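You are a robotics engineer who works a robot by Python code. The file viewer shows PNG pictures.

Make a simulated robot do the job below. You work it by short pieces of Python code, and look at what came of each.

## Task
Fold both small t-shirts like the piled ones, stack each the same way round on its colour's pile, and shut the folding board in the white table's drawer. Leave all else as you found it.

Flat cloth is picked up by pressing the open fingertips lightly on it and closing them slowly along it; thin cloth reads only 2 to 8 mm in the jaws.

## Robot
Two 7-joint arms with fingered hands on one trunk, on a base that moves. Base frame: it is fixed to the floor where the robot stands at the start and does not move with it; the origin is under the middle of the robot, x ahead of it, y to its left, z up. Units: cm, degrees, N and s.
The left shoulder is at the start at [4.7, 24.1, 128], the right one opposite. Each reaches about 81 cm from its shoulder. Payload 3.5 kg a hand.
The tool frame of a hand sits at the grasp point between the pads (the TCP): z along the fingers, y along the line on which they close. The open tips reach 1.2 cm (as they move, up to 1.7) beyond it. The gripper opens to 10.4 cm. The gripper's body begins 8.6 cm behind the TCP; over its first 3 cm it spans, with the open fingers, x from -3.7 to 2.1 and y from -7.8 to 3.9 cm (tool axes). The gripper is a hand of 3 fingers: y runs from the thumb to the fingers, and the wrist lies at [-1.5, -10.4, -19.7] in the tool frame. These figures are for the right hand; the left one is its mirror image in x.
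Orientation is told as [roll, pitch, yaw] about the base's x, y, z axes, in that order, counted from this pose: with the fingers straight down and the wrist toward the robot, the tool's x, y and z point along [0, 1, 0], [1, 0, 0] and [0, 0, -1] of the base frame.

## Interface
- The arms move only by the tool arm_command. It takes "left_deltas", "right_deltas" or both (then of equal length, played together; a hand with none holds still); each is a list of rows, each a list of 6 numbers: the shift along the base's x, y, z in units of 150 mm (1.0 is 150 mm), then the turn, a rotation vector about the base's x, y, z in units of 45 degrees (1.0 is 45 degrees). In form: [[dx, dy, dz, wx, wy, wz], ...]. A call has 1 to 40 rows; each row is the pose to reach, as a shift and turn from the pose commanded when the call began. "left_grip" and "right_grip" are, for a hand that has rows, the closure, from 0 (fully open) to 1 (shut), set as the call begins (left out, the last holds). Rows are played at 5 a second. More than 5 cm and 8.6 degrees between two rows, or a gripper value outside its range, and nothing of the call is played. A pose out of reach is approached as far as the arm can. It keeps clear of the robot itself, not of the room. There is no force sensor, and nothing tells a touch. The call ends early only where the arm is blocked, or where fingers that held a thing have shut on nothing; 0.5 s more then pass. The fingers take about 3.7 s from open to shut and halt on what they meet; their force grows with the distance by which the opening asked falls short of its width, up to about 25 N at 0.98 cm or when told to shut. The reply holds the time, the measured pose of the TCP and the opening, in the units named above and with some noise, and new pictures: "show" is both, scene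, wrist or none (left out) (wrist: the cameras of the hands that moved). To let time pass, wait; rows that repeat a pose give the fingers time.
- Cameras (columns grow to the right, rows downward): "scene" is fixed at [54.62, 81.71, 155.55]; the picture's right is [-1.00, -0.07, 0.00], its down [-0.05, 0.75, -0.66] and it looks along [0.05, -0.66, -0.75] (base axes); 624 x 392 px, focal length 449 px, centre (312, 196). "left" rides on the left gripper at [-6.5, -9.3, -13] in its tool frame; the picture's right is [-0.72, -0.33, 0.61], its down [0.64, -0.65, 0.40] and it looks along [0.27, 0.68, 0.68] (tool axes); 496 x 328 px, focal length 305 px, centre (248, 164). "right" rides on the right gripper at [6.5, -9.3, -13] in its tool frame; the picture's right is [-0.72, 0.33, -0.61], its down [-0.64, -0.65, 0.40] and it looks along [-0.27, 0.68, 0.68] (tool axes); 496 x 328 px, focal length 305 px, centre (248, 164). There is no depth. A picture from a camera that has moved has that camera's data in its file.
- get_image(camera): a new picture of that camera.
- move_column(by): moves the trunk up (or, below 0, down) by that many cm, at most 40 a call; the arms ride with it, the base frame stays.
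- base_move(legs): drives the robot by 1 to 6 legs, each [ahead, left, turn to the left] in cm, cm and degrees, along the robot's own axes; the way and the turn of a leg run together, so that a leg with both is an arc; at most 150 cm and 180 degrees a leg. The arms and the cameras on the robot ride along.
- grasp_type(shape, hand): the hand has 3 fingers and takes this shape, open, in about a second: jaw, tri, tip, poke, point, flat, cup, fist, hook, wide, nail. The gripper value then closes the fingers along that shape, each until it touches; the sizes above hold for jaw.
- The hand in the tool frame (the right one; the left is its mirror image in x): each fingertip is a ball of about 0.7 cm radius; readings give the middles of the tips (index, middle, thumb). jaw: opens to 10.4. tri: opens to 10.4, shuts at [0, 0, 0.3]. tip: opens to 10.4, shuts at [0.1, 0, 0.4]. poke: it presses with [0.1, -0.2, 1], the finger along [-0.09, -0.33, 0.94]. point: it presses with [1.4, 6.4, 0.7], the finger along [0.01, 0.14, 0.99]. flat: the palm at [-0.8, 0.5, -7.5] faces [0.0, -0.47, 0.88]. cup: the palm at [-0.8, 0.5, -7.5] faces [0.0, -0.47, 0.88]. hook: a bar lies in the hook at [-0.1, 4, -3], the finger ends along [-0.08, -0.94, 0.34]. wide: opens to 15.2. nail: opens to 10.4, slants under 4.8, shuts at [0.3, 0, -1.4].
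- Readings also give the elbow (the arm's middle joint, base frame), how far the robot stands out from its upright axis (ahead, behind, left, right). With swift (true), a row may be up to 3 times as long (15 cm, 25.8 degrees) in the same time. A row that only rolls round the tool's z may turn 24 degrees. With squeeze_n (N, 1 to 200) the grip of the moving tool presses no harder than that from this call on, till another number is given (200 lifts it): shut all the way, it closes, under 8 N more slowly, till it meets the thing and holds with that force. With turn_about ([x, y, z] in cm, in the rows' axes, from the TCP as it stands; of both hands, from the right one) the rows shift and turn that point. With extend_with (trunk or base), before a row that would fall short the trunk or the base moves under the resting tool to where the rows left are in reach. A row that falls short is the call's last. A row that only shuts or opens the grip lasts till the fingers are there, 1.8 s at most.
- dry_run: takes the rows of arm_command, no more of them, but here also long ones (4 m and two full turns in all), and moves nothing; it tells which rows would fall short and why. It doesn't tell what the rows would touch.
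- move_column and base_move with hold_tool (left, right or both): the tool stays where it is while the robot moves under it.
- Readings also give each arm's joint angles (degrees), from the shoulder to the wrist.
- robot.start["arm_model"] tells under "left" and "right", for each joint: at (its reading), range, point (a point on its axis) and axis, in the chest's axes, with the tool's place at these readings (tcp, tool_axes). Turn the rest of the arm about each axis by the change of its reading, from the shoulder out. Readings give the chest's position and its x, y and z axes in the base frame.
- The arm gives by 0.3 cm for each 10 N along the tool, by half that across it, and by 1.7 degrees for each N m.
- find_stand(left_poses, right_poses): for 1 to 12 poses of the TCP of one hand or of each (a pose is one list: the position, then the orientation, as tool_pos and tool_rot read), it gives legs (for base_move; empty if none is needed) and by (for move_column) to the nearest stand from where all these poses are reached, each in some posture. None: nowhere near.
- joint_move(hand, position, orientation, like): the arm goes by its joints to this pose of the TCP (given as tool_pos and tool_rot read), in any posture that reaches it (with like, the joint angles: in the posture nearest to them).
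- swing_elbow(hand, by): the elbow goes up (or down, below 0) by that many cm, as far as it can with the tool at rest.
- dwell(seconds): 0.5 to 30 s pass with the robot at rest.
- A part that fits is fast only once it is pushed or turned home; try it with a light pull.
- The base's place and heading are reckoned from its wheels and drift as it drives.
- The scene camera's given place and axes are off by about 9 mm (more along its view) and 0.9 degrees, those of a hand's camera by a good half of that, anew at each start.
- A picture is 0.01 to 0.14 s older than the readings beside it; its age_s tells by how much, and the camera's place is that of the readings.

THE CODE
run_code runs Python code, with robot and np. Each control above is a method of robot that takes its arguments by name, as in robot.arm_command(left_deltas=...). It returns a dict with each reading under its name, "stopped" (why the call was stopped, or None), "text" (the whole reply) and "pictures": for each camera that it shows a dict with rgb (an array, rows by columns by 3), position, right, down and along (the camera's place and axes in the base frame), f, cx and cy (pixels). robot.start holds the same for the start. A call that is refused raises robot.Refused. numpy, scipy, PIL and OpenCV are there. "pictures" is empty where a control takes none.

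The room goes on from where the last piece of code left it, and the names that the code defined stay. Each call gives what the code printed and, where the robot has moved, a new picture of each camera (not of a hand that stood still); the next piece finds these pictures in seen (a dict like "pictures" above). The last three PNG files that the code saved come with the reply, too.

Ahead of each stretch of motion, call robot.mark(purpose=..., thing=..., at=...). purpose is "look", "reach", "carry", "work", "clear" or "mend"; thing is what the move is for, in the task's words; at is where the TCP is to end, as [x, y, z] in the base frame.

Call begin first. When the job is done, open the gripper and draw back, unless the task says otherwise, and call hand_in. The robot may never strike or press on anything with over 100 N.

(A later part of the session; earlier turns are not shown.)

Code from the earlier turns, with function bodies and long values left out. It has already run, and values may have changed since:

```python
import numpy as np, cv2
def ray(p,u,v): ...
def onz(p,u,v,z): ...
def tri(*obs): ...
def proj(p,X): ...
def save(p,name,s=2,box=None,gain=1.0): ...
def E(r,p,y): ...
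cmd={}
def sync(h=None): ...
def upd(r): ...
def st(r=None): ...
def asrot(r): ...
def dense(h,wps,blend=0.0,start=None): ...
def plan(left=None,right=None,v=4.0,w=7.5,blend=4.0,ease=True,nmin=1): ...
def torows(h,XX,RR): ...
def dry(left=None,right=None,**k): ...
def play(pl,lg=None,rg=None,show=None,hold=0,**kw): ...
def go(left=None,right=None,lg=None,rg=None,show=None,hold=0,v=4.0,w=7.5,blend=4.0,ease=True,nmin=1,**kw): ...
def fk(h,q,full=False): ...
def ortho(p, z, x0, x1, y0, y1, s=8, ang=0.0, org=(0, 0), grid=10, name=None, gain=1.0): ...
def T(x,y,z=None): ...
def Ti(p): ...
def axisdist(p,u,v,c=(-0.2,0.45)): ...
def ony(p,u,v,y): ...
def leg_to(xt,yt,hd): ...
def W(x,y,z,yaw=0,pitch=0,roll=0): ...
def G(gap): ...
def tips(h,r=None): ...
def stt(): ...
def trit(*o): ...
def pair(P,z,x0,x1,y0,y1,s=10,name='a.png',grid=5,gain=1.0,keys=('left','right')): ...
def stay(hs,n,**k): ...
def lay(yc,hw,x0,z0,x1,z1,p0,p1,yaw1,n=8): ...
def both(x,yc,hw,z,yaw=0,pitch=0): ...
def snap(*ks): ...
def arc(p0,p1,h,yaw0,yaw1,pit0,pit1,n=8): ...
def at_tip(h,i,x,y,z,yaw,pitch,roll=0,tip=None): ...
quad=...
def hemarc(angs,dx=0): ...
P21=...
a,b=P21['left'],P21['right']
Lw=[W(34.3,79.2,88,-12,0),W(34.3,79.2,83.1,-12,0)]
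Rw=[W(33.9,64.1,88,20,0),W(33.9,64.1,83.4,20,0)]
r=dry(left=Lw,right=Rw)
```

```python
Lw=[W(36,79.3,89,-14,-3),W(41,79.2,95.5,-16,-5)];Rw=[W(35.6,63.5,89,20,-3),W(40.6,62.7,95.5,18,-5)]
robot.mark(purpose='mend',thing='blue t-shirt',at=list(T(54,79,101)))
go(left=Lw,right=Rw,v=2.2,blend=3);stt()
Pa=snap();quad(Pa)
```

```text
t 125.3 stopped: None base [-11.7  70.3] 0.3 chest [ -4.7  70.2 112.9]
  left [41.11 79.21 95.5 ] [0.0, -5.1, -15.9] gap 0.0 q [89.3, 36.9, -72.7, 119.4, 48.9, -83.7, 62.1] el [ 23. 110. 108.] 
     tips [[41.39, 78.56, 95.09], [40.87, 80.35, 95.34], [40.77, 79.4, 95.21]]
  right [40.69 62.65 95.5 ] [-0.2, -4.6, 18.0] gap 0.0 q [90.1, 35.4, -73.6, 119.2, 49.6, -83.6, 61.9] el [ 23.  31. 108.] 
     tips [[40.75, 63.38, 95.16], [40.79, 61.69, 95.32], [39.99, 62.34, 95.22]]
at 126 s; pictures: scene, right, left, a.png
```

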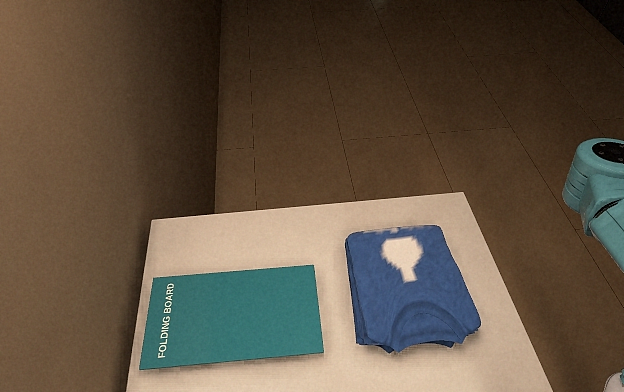

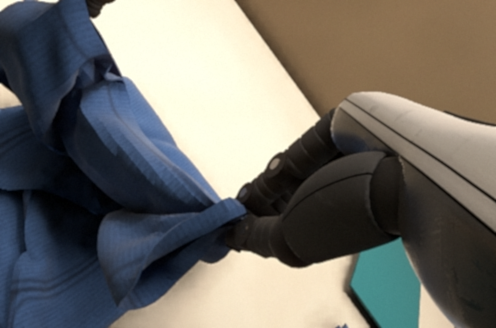

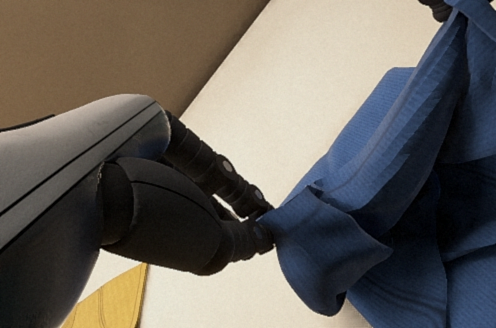

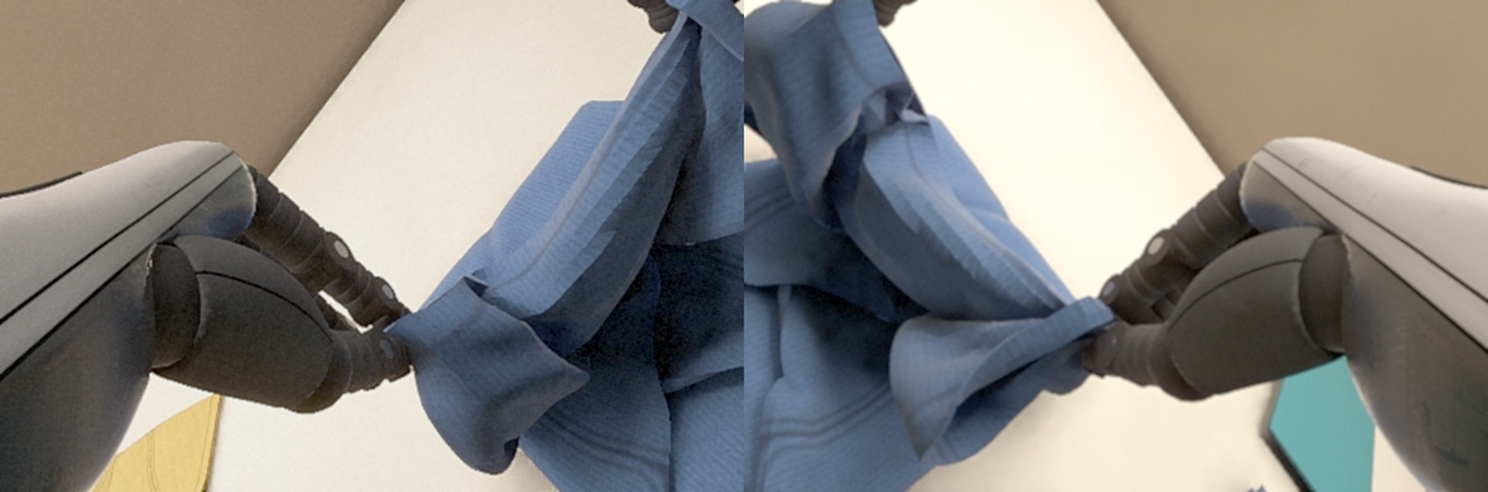

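```python
Lw=[W(47,79.5,100,-16,-3),W(55.5,79.6,102.5,-16,5)];Rw=[W(46.6,61.7,100,16,-3),W(55,61.2,102.5,16,5)]
go(left=Lw,right=Rw,v=2.2,blend=3);stt()
Pa=snap();quad(Pa)
```

```text
t 128.7 stopped: None base [-11.7  70.3] 0.3 chest [ -4.7  70.2 112.9]
  left [ 55.52  79.57 102.51] [-0.1, 4.9, -16.0] gap 0.0 q [102.7, 15.9, -69.1, 62.4, 65.9, -80.9, 27.5] el [ 27. 100. 114.] 
     tips [[55.73, 78.94, 102.03], [55.27, 80.71, 102.45], [55.14, 79.77, 102.28]]
  right [ 55.    61.23 102.48] [-0.2, 5.1, 16.0] gap 0.0 q [103.0, 17.0, -70.2, 64.8, 66.4, -81.3, 29.4] el [ 27.  40. 114.] 
     tips [[55.03, 61.94, 102.1], [55.04, 60.26, 102.33], [54.26, 60.93, 102.33]]
at 129 s; pictures: scene, right, left, a.png
```

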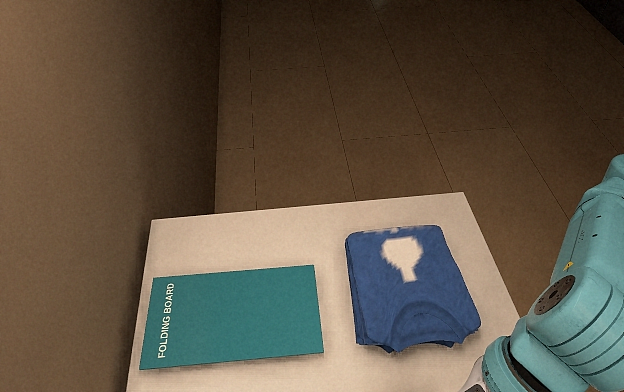

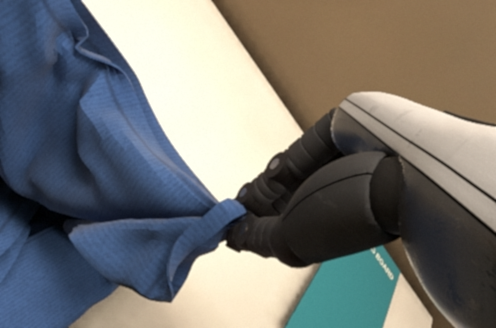

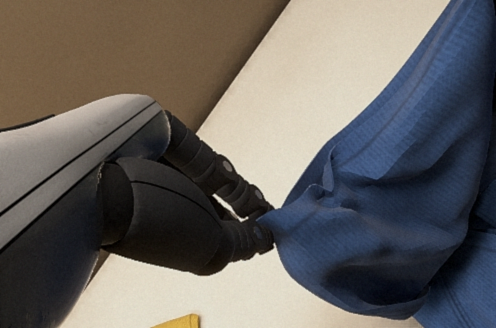

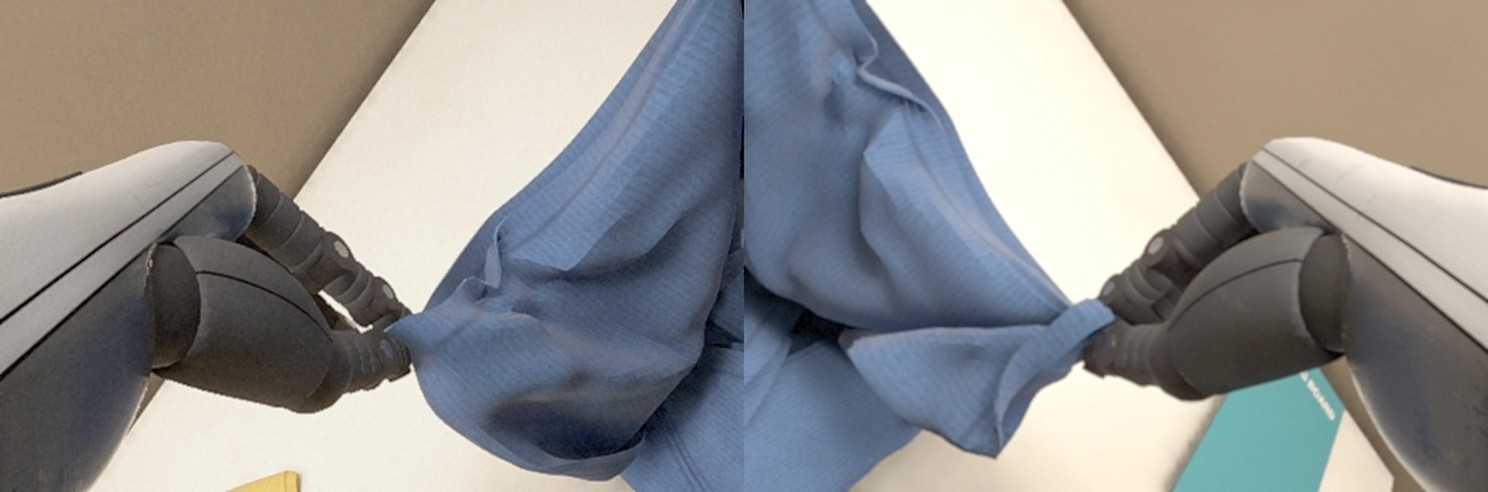

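```python
a,b=Pa['left'],Pa['right']
save(a,'a.png',4,(240,0,496,328),gain=1.8);save(b,'b.png',4,(0,0,280,328),gain=1.6)
for n,(u1,v1,u2,v2) in dict(w1=(328,190,78,47),w2=(331,160,118,70),w3=(312,186,72,17),h2=(378,178,79,104)).items():
    print(n,trit((a,u1,v1),(b,u2,v2)))
```

```text
w1 (array([55.35, 75.5 , 98.68]), [0.31, 0.31])
w2 (array([57.06, 73.72, 97.9 ]), [0.42, 0.42])
w3 (array([ 54.93,  75.86, 101.02]), [0.2, 0.2])
h2 (array([54.11, 73.  , 96.67]), [0.29, 0.29])
at 129 s; pictures: a.png, b.png
```

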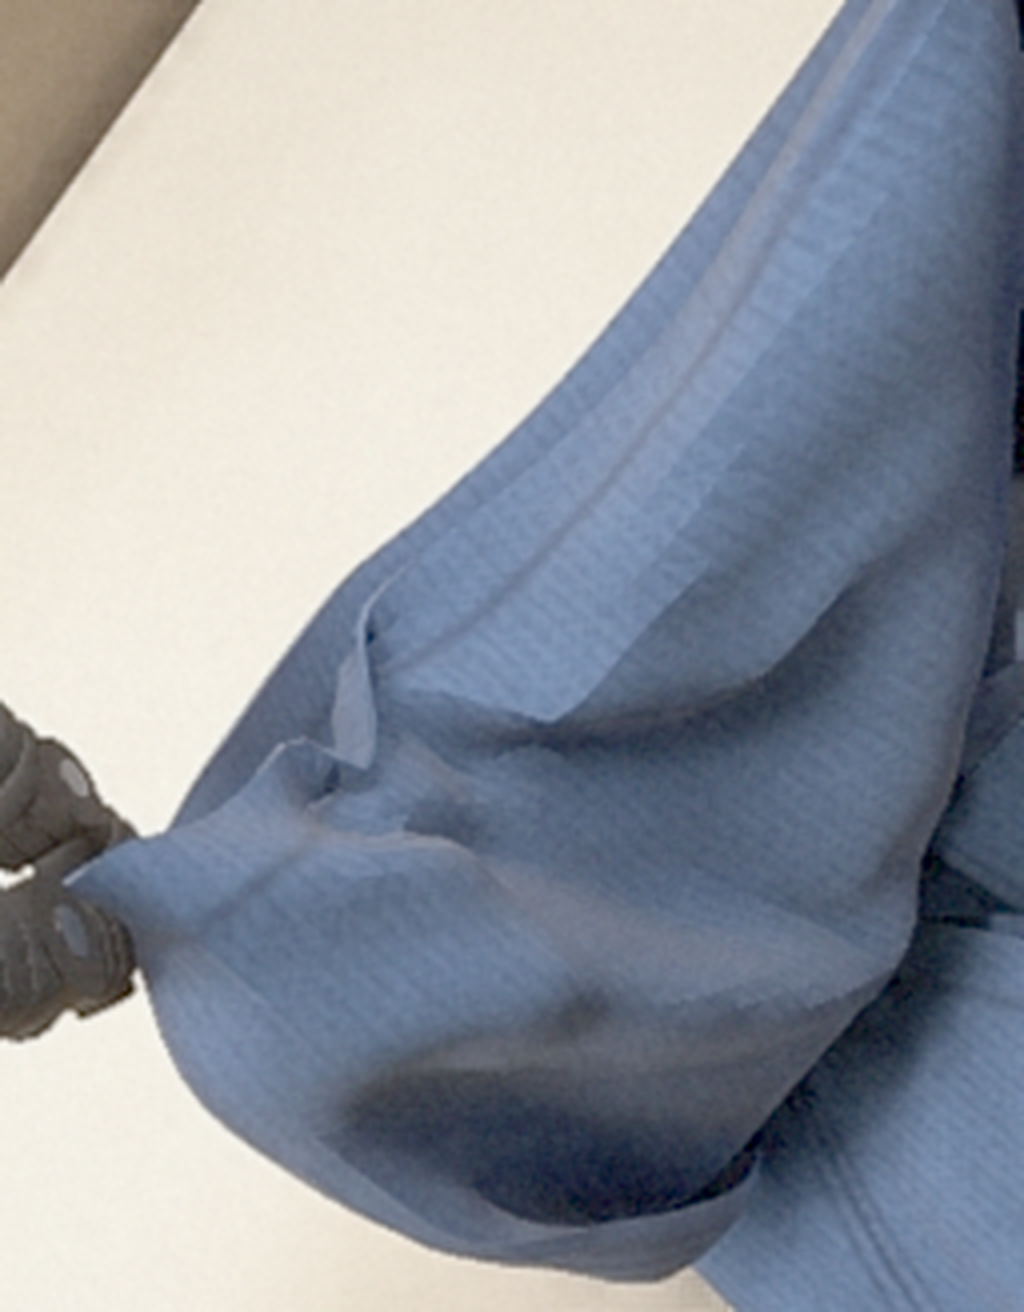

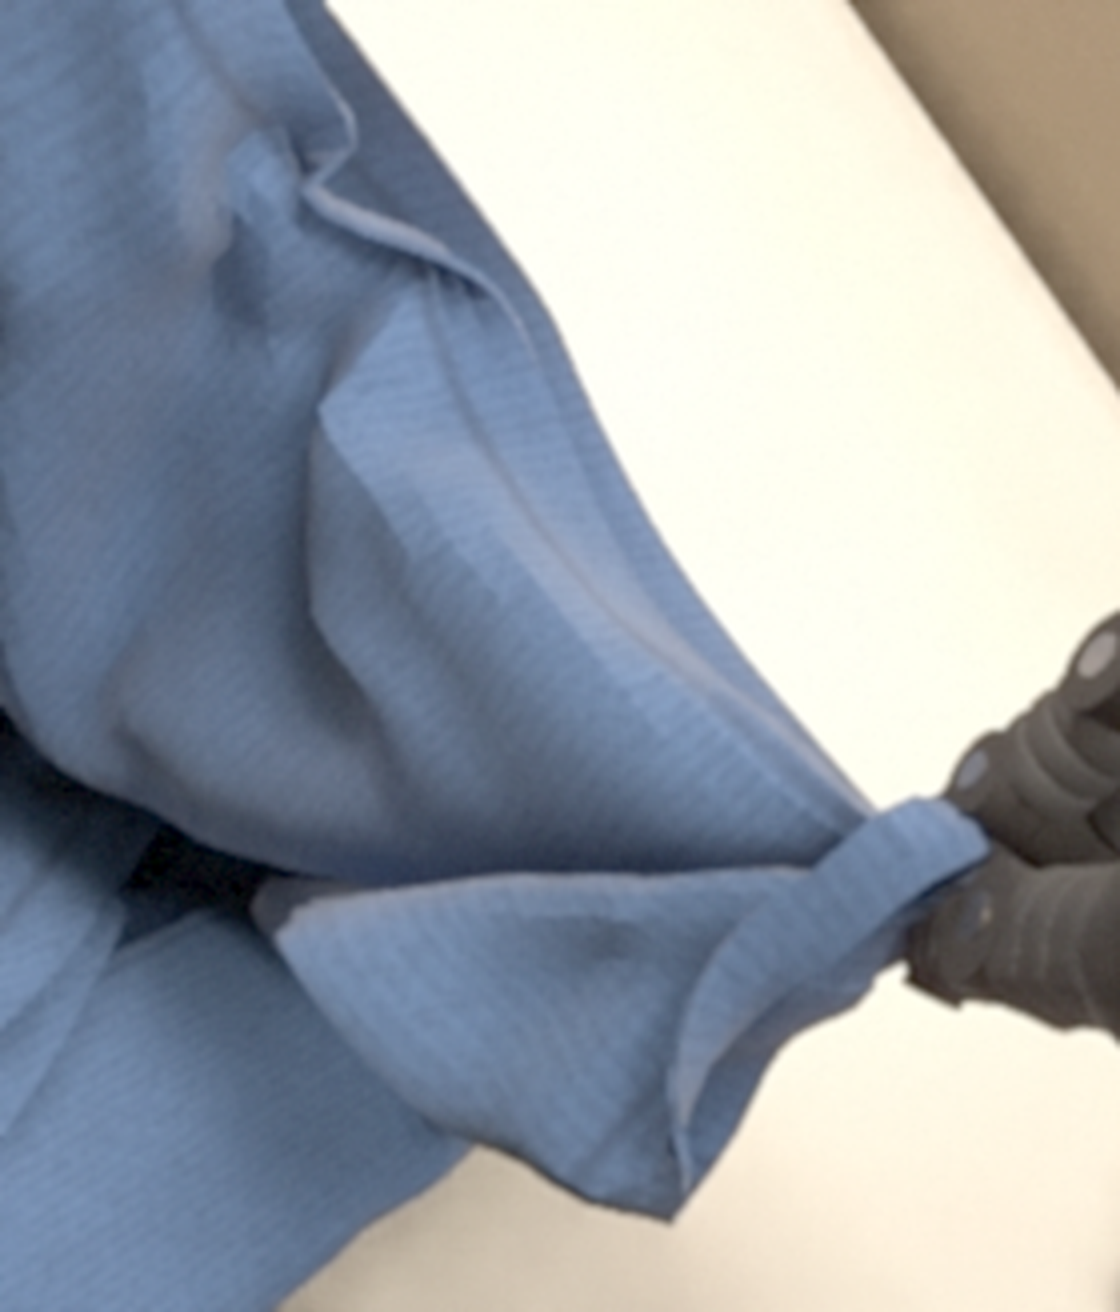

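```python
robot.mark(purpose='mend',thing='blue t-shirt',at=list(T(76.5,85,82.5)))
r=upd(robot.base_move(legs=[[18,0,0]],hold_tool='both'));sync();stt()
Lw=[W(64,82,100,-16,3),W(71.5,84,93,-16,2),W(75.5,85,86.5,-16,0),W(76.3,85.3,83,-16,0)]
Rw=[W(63.5,61,100,16,3),W(71,60.8,93,16,2),W(75,60.8,86.5,16,0),W(76,60.8,82.5,16,0)]
r=dry(left=Lw,right=Rw)
if 'short' not in r['text']:
    go(left=Lw,right=Rw,v=2.4,blend=3);stt()
    P22=snap();pair(P22,81,55,85,55,92,19,'a.png',gain=1.5)
```

```text
t 133.1 stopped: None base [ 5.8 69.9] 0.2 chest [ 12.9  70.3 113. ]
  left [ 55.22  79.62 102.43] [-0.1, 5.1, -15.9] gap 0.0 q [99.7, 33.6, -67.2, 115.5, 69.3, -95.8, 60.3] el [ 41. 109. 113.] 
     tips [[55.42, 78.99, 101.95], [54.96, 80.76, 102.37], [54.84, 79.82, 102.21]]
  right [ 54.71  61.14 102.48] [0.0, 5.2, 16.0] gap 0.0 q [99.6, 33.7, -66.8, 116.8, 69.5, -96.7, 61.5] el [ 42.  32. 113.] 
     tips [[54.73, 61.86, 102.1], [54.75, 60.18, 102.33], [53.97, 60.85, 102.33]]
every row is in reach
left fingertips at the last pose, as now bent (base frame): [[59.0, 97.5, 82.5], [58.1, 99.4, 82.9], [58.0, 98.4, 82.7]]
right fingertips at the last pose, as now bent (base frame): [[62.9, 74.9, 82.1], [63.1, 73.3, 82.3], [62.3, 73.7, 82.2]]
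t 137.3 stopped: None base [ 5.8 69.9] 0.2 chest [ 12.9  70.3 112.9]
  left [76.2  85.26 83.05] [-0.2, 0.1, -16.1] gap 0.0 q [82.4, 22.7, -72.7, 60.9, 56.3, -55.1, 23.7] el [ 42. 104. 104.] 
     tips [[76.55, 84.38, 82.55], [75.95, 86.4, 82.94], [75.84, 85.45, 82.79]]
  right [75.96 60.8  82.54] [-0.2, 0.0, 15.7] gap 0.0 q [82.7, 16.2, -74.6, 58.8, 51.7, -56.0, 30.4] el [ 43.  41. 104.] 
     tips [[76.01, 61.52, 82.18], [76.0, 59.84, 82.37], [75.23, 60.51, 82.32]]
at 137 s; pictures: scene, right, left, a.png
```

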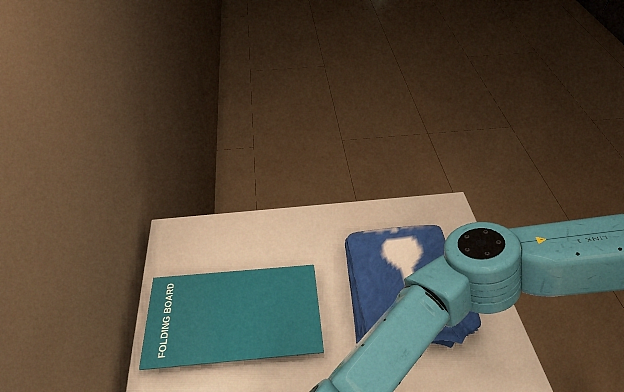

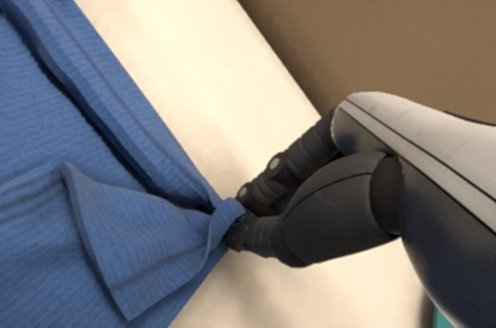

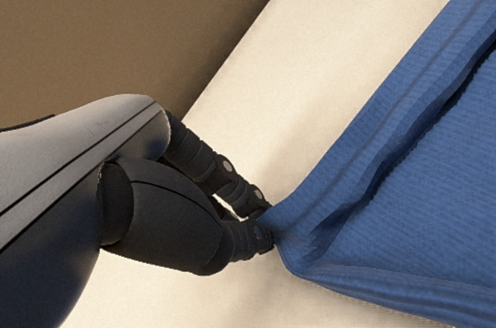

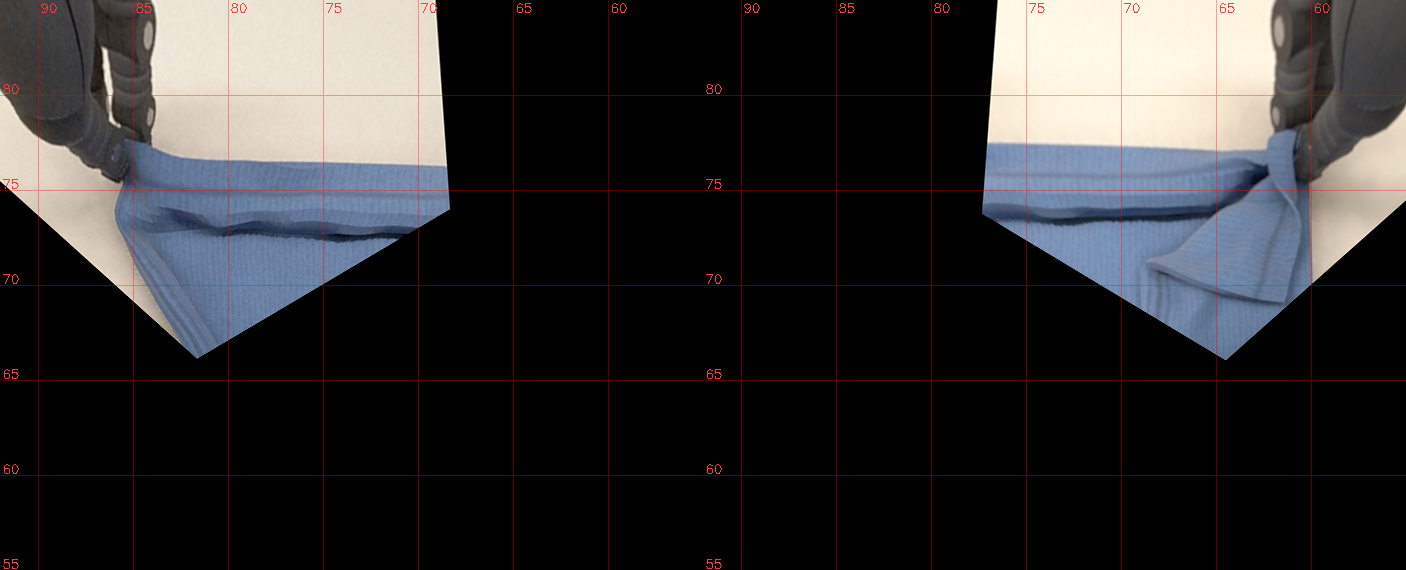

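```python
Lw=[W(78.6,85.3,82.3,-16,-2)];Rw=[W(78.3,60.8,82.0,16,-2)]
r=dry(left=Lw,right=Rw)
if 'short' not in r['text']:
    go(left=Lw,right=Rw,v=1.2);stt()
    P23=snap();pair(P23,81,58,85,55,92,19,'a.png',gain=1.5)
```

```text
every row is in reach
left fingertips at the last pose, as now bent (base frame): [[61.3, 97.9, 81.8], [60.4, 99.8, 82.2], [60.3, 98.8, 82.0]]
right fingertips at the last pose, as now bent (base frame): [[65.1, 75.4, 81.6], [65.4, 73.7, 81.8], [64.6, 74.2, 81.7]]
t 139.2 stopped: None base [ 5.8 69.9] 0.2 chest [ 12.9  70.3 112.9]
  left [78.53 85.31 82.33] [0.1, -1.9, -16.0] gap 0.0 q [82.4, 18.7, -71.9, 51.7, 57.0, -50.4, 18.8] el [ 43. 101. 104.] 
     tips [[78.9, 84.44, 81.85], [78.29, 86.45, 82.2], [78.18, 85.51, 82.06]]
  right [78.27 60.76 81.94] [0.0, -2.0, 15.8] gap 0.0 q [82.8, 12.4, -73.6, 49.3, 52.8, -50.8, 25.1] el [ 44.  43. 104.] 
     tips [[78.34, 61.49, 81.59], [78.32, 59.8, 81.76], [77.55, 60.47, 81.69]]
at 139 s; pictures: scene, right, left, a.png
```

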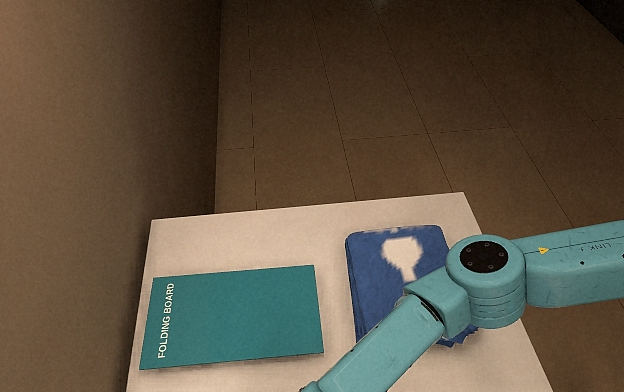

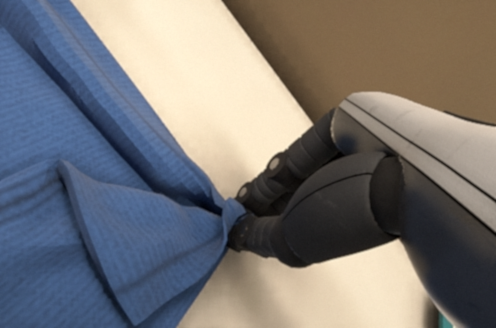

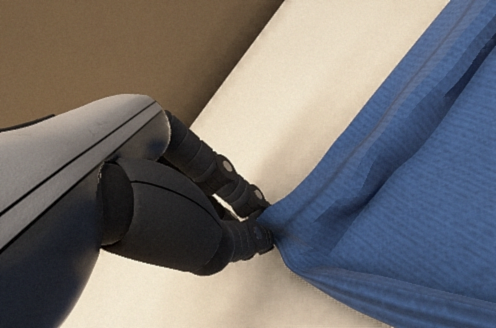

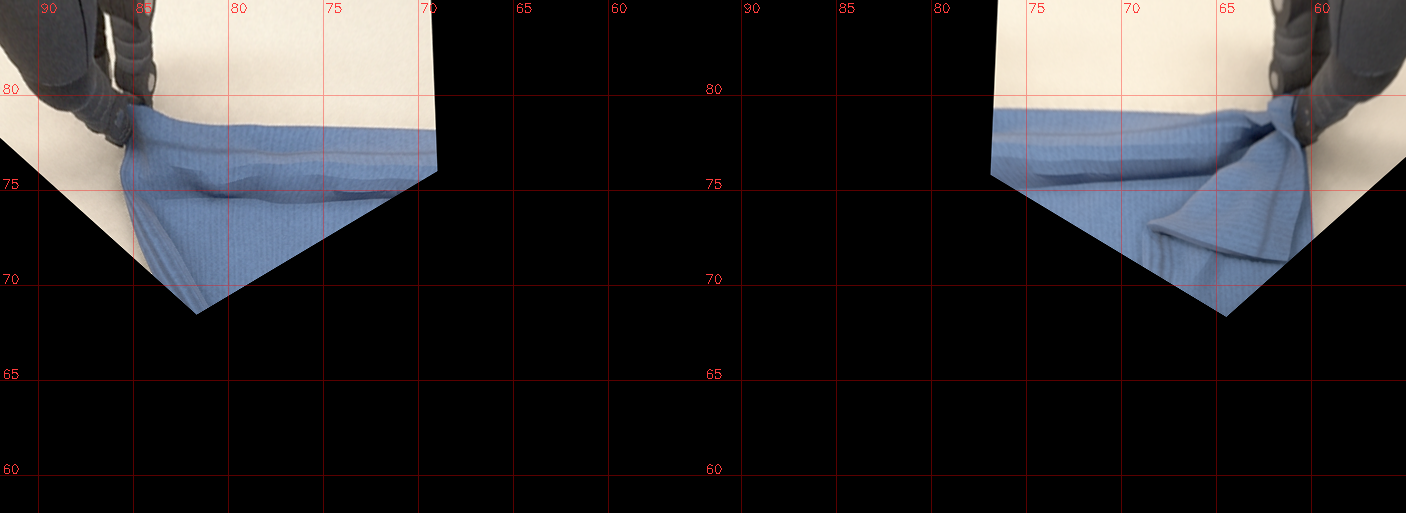

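```python
print({h:Ti(cmd[h][0]).round(2) for h in cmd})
Lw=[W(79.3,86.3,84,-20,-2,3),W(78,86,87,-50,0,14),W(76.3,85,86.5,-80,0,25)]
Rw=[W(78.3,60.8,82.0,16,-2,5),W(78.3,60.8,82.0,18,-2,10),W(78.3,60.8,82.0,20,-2,15)]
r=dry(left=Lw,right=Rw)
if 'short' not in r['text']:
    robot.mark(purpose='mend',thing='blue t-shirt',at=list(T(76.3,84.6,81.2)))
    stay(['left'],1,lg=G(2.8))
    go(left=Lw,right=Rw,v=2.5,w=8,blend=2);stt()
    P24=snap();pair(P24,81,45,85,55,92,19,'a.png',gain=1.5)
```

```text
{'left': array([78.6, 85.3, 82.3]), 'right': array([78.3, 60.8, 82. ])}
every row is in reach
left fingertips at the last pose, as now bent (base frame): [[58.4, 97.3, 85.7], [59.4, 98.8, 86.9], [58.6, 98.5, 86.3]]
right fingertips at the last pose, as now bent (base frame): [[65.0, 75.4, 81.8], [65.4, 73.8, 81.5], [64.6, 74.2, 81.6]]
t 144.9 stopped: None base [ 5.8 69.9] 0.2 chest [ 12.9  70.3 113. ]
  left [76.26 85.   86.51] [25.2, -0.2, -80.2] gap 2.64 q [81.8, 25.8, -65.7, 59.1, 86.1, -53.5, -65.9] el [ 42. 105. 104.] 
     tips [[76.23, 82.79, 86.04], [77.75, 83.13, 86.62], [75.98, 87.2, 86.24]]
  right [78.23 60.74 81.94] [14.9, -2.1, 20.1] gap 0.0 q [80.1, 12.0, -62.3, 38.5, 73.6, -47.7, 1.2] el [ 43.  42. 103.] 
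     tips [[78.21, 61.53, 81.78], [78.33, 59.86, 81.53], [77.51, 60.46, 81.68]]
at 145 s; pictures: scene, right, left, a.png
```

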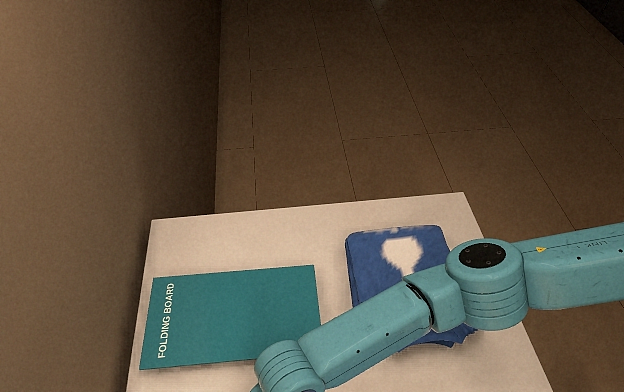

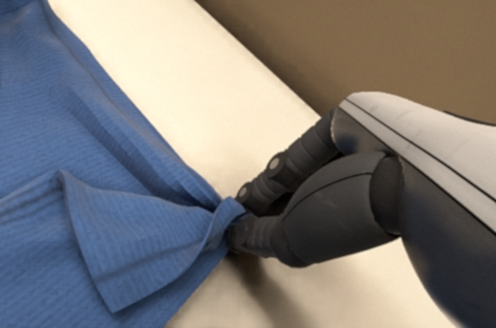

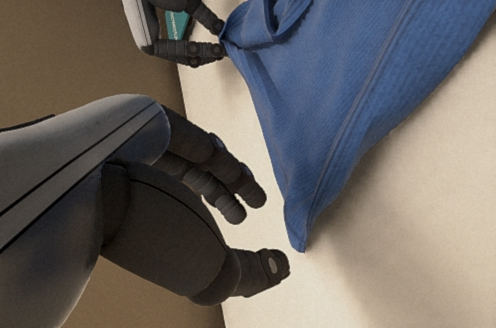

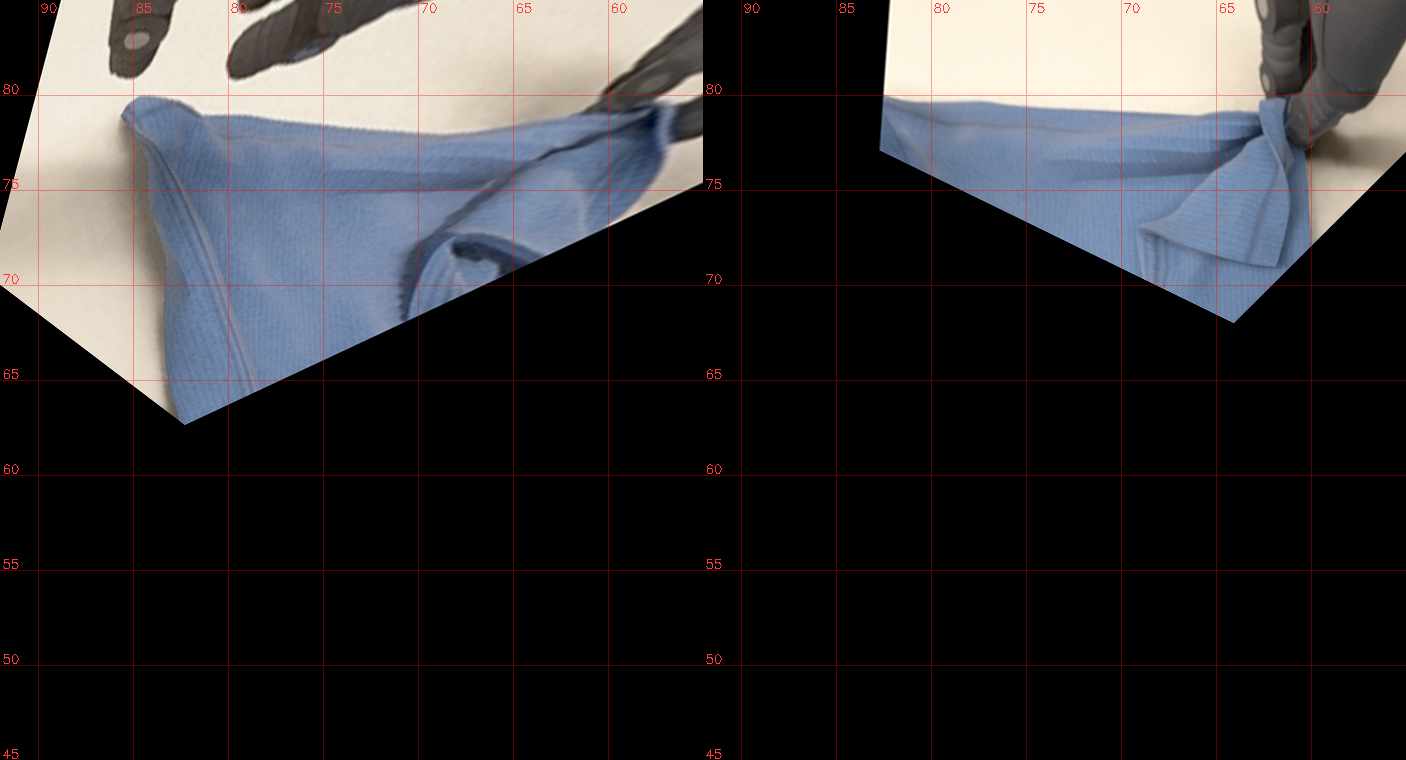

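```python
Lw=[W(76.8,84.5,84,-82,0,25),W(76.8,84.5,81.6,-82,0,25)]
Lf=[]
for i in range(1,7):
    a=np.pi*i/6;u=(1-np.cos(a))/2*.75+.25*i/6
    Lf.append(W(76.8-0.3*u,84.5-10*u,81.6+1.0*u+3.6*np.sin(a),-82,25*u,25))
r=dry(left=Lw+Lf)
if 'short' not in r['text']:
    go(left=Lw,v=1.6,blend=1)
    Pa=snap()
    stay(['left'],1,lg=1)
    Pb=snap()
    robot.mark(purpose='work',thing='blue t-shirt',at=list(Lf[-1][0]))
    go(left=Lf,v=1.5,blend=1);stt()
    Pc=snap();quad(Pb,Pc)
```

```text
every row is in reach
left fingertips at the last pose, as now bent (base frame): [[61.0, 86.0, 81.2], [62.5, 86.2, 81.8], [60.2, 89.7, 83.3]]
t 151.4 stopped: None base [ 5.8 69.9] 0.2 chest [ 12.9  70.3 113. ]
  left [76.24 74.59 82.54] [25.1, 25.1, -81.9] gap 0.0 q [90.4, -11.9, -78.8, 15.8, 73.9, -58.9, -67.5] el [ 43.  85. 108.] 
     tips [[75.85, 74.43, 81.72], [77.67, 74.44, 82.62], [76.46, 75.26, 82.47]]
  right [78.22 60.77 81.94] [14.9, -2.1, 20.0] gap 0.0 q [80.1, 12.1, -62.4, 38.7, 73.6, -47.7, 1.4] el [ 43.  42. 103.] 
     tips [[78.21, 61.56, 81.78], [78.33, 59.89, 81.53], [77.51, 60.49, 81.68]]
at 151 s; pictures: scene, left, a.png
```

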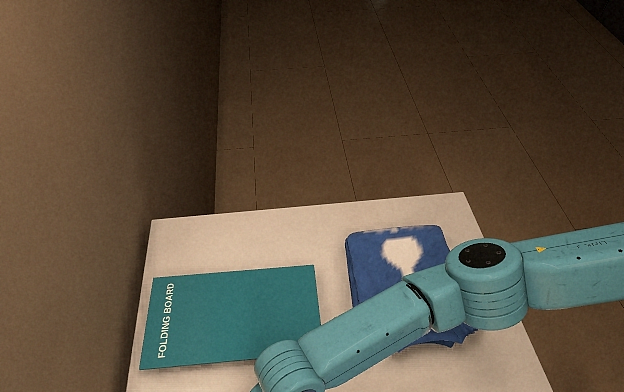

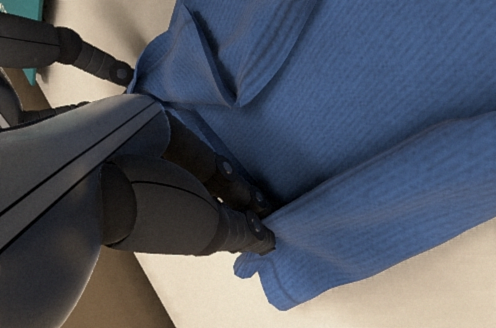

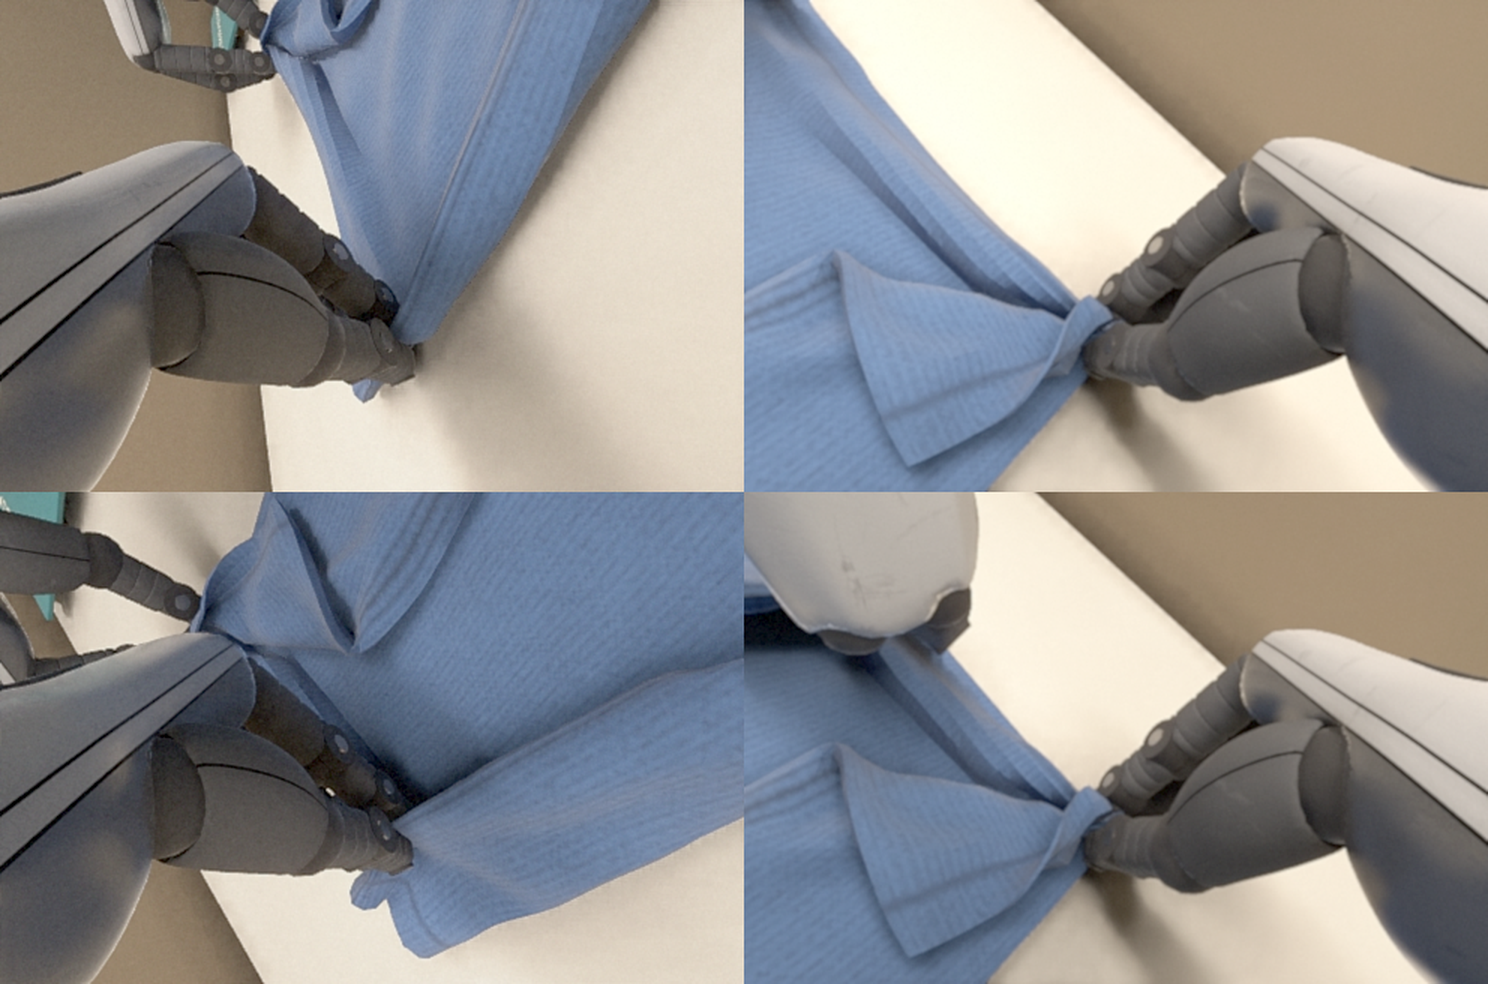

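```python
Lw=[W(76.2,72.8,83.2,-82,22,25),W(76,75,86.5,-65,12,16),W(76.3,78,87,-20,0,0)]
Rw=[W(78.3,60.8,82.0,20,-2,15),W(78.3,60.8,82.0,19,-2,10),W(78.3,60.8,82.0,18,-2,0)]
r=dry(left=Lw,right=Rw)
if 'short' not in r['text']:
    robot.mark(purpose='reach',thing='blue t-shirt',at=list(T(77,77.5,81.2)))
    stay(['left'],1,lg=G(2.8))
    go(left=Lw,right=Rw,v=[1.5,2.5,3],w=8,blend=2);stt()
    P25=snap();pair(P25,81,55,85,55,92,19,'a.png',gain=1.5)
```

```text
every row is in reach
left fingertips at the last pose, as now bent (base frame): [[60.2, 90.3, 86.5], [60.5, 92.4, 86.6], [59.5, 91.3, 86.6]]
right fingertips at the last pose, as now bent (base frame): [[65.1, 75.4, 81.6], [65.4, 73.7, 81.8], [64.6, 74.2, 81.7]]
t 155.8 stopped: None base [ 5.8 69.9] 0.2 chest [ 12.9  70.3 113. ]
  left [76.25 78.07 87.01] [0.1, -0.1, -20.2] gap 2.84 q [89.9, 14.8, -79.5, 57.4, 61.4, -56.2, 25.7] el [ 44.  99. 107.] 
     tips [[78.0, 76.76, 86.64], [78.61, 78.32, 86.61], [74.2, 78.85, 86.66]]
  right [78.2  60.76 82.01] [0.4, -1.9, 18.0] gap 0.0 q [83.3, 12.8, -74.8, 48.8, 56.5, -49.5, 21.8] el [ 44.  42. 104.] 
     tips [[78.24, 61.49, 81.66], [78.29, 59.81, 81.83], [77.49, 60.45, 81.76]]
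at 156 s; pictures: scene, right, left, a.png
```

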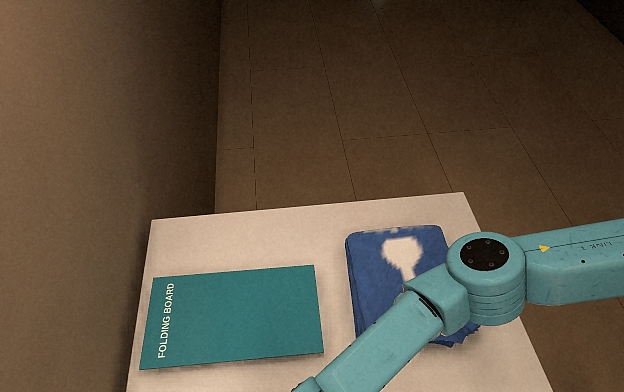

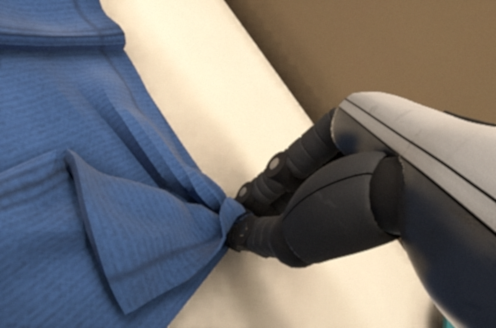

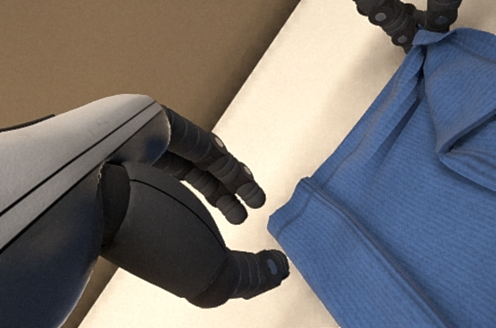

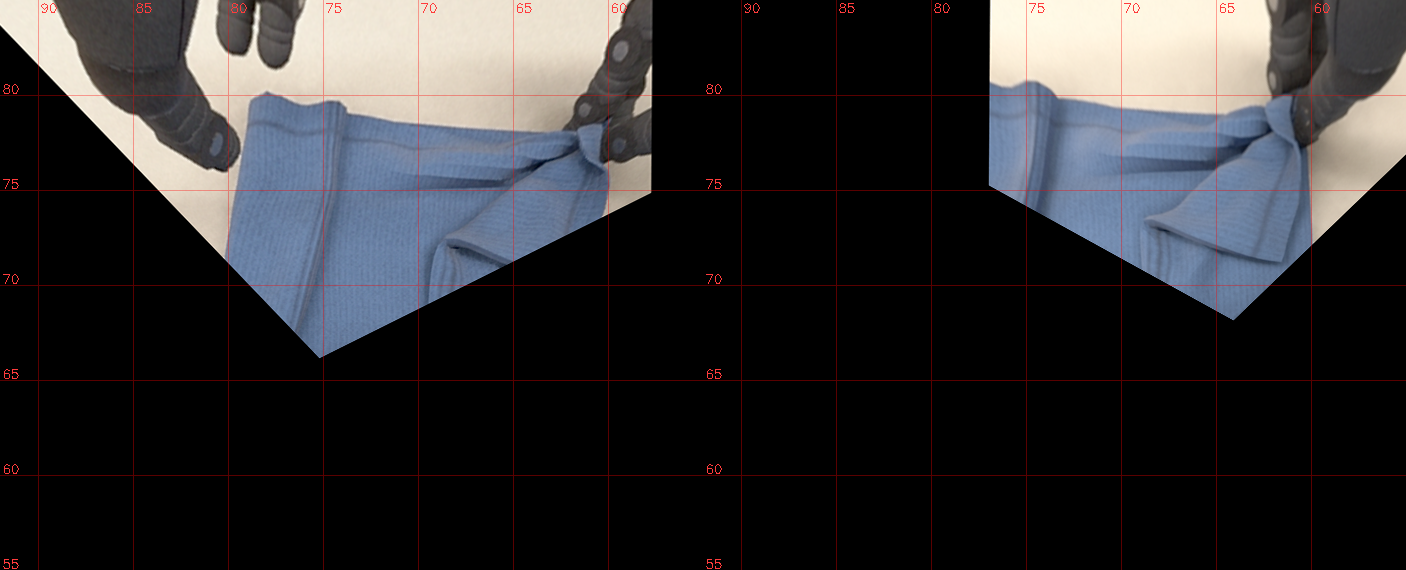

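```python
Lw=[W(79.3,76.8,84,-20,-3),W(79.3,76.8,81.1,-20,-3)]
r=dry(left=Lw)
if 'short' not in r['text']:
    go(left=Lw,v=[2.5,2.5,1.3],blend=1.5)
    Pa=snap()
    go(left=[W(78.3,77.2,81.1,-20,-3)],lg=1,nmin=5,ease=False,hold=3);stt()
    Pb=snap();quad(Pa,Pb)
```

```text
every row is in reach
left fingertips at the last pose, as now bent (base frame): [[65.1, 89.6, 80.8], [65.4, 91.2, 80.8], [61.0, 90.8, 80.7]]
t 159.4 stopped: None base [ 5.8 69.9] 0.2 chest [ 12.8  70.3 113. ]
  left [78.23 77.07 81.51] [0.0, -3.0, -20.2] gap 0.0 q [84.5, 8.4, -78.8, 44.4, 59.0, -45.9, 20.8] el [ 44.  96. 104.] 
     tips [[78.03, 76.4, 81.08], [78.95, 78.04, 81.17], [77.25, 77.61, 81.12]]
  right [78.2  60.75 82.02] [-0.1, -1.8, 18.0] gap 0.0 q [83.5, 12.5, -74.9, 48.3, 56.3, -49.6, 21.6] el [ 44.  43. 104.] 
     tips [[78.24, 61.47, 81.67], [78.28, 59.78, 81.84], [77.49, 60.43, 81.78]]
at 160 s; pictures: scene, left, a.png
```

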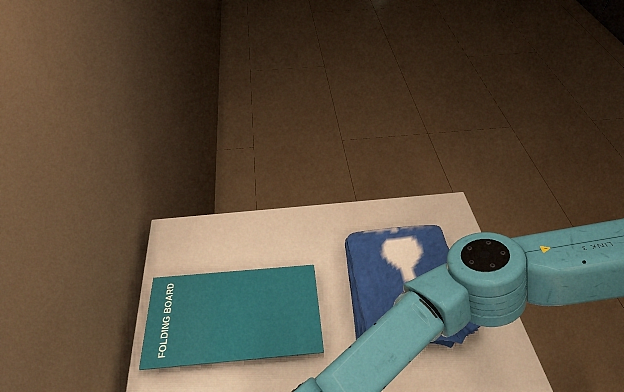

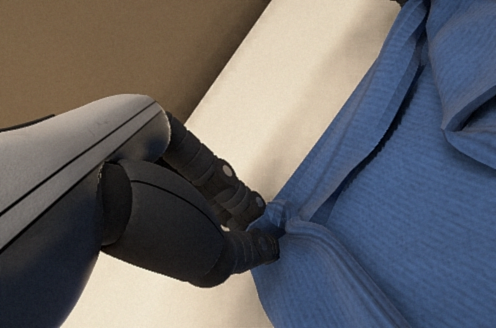

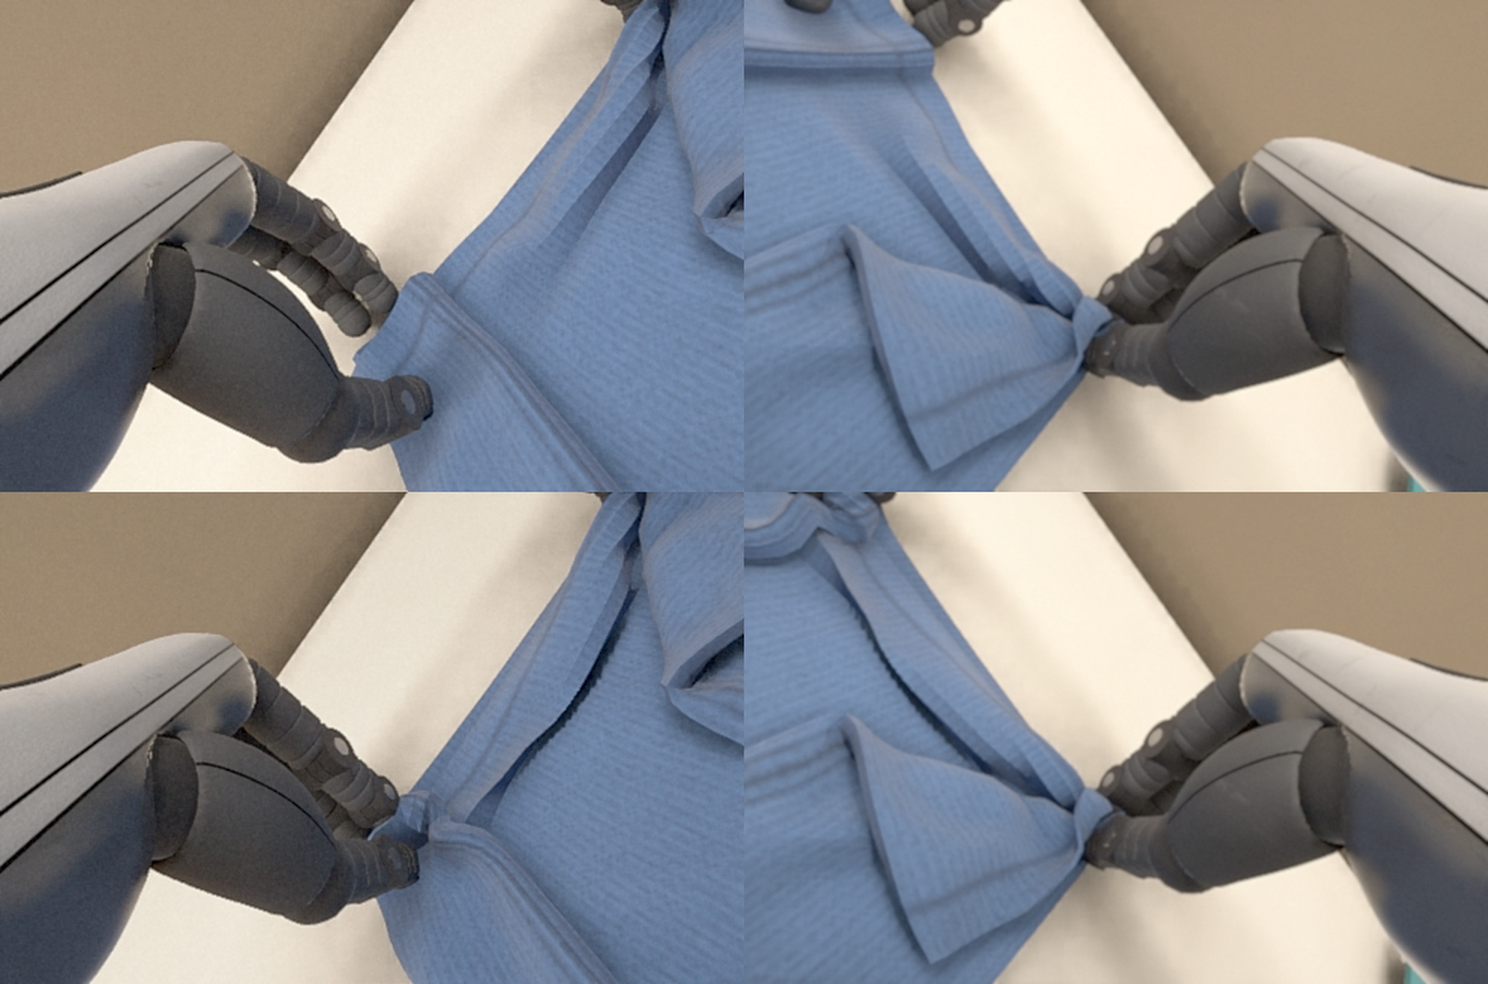

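```python
def hemarc2(angs,L0,R0_,L1,R1,H,yl=(-20,-28),yr=(18,22),pit=-30):
    Lw=[];Rw=[]
    for a in angs:
        u=(1-np.cos(np.radians(a)))/2;dz=np.array([0,0,H*np.sin(np.radians(a))])
        Lw.append(W(*(np.array(L0)*(1-u)+np.array(L1)*u+dz),yl[0]*(1-u)+yl[1]*u,-3+(pit+3)*u))
        Rw.append(W(*(np.array(R0_)*(1-u)+np.array(R1)*u+dz),yr[0]*(1-u)+yr[1]*u,-3+(pit+3)*u))
    return Lw,Rw
A=((78.3,77.2,81.3),(78.3,60.8,82.0),(39.0,79.2,83.6),(37.6,62.7,83.6),18.3)
Lw,Rw=hemarc2([12,25,38,50,62],*A)
r=dry(left=Lw,right=Rw)
if 'short' not in r['text']:
    robot.mark(purpose='work',thing='blue t-shirt',at=list(T(39,79.2,83.6)))
    go(left=Lw,right=Rw,v=2.5,blend=2)
    Pa=snap()
    r=upd(robot.base_move(legs=[[-18,1.0,0]]));sync();stt()
    Lw,Rw=hemarc2([133,145],*A)
    go(left=Lw,right=Rw,v=2.3,blend=2);stt()
    P26=snap();pair(P26,81,22,65,52,92,17,'b.png',gain=1.5);quad(Pa,P26)
```

```text
every row is in reach
left fingertips at the last pose, as now bent (base frame): [[51.7, 88.5, 97.7], [52.2, 89.9, 97.6], [50.7, 89.4, 97.6]]
right fingertips at the last pose, as now bent (base frame): [[54.5, 73.8, 98.2], [54.8, 72.2, 98.3], [54.0, 72.6, 98.1]]
t 164.2 stopped: None base [-11.9  71.2] 0.5 chest [ -4.9  71.2 113.1]
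  left [49.97 78.7  98.14] [0.1, -10.1, -22.3] gap 0.0 q [94.8, 31.9, -75.6, 98.6, 53.2, -67.3, 46.5] el [ 24. 109. 110.] 
     tips [[49.79, 78.02, 97.72], [50.68, 79.24, 97.65], [49.05, 79.26, 97.62]]
  right [49.63 62.21 98.57] [0.1, -10.1, 18.8] gap 0.0 q [91.1, 33.4, -70.0, 101.5, 50.0, -72.8, 47.8] el [ 24.  33. 109.] 
     tips [[49.71, 62.96, 98.26], [49.76, 61.26, 98.36], [48.97, 61.9, 98.22]]
t 166.2 stopped: None base [-12.   71.2] 0.5 chest [ -5.   71.2 113.1]
  left [42.56 79.07 93.88] [0.0, -27.2, -27.3] gap 0.0 q [77.6, 46.3, -76.0, 126.4, 20.9, -58.1, 63.1] el [ 18. 115. 104.] 
     tips [[42.43, 78.35, 93.51], [43.53, 79.63, 93.68], [41.95, 79.49, 93.14]]
  right [41.24 62.53 93.93] [-0.1, -27.4, 21.6] gap 0.0 q [73.7, 45.8, -73.2, 131.4, 16.1, -68.2, 66.8] el [ 18.  27. 103.] 
     tips [[41.35, 63.3, 93.72], [41.48, 61.61, 93.68], [40.72, 62.24, 93.38]]
at 166 s; pictures: scene, right, left, b.png, a.png
```

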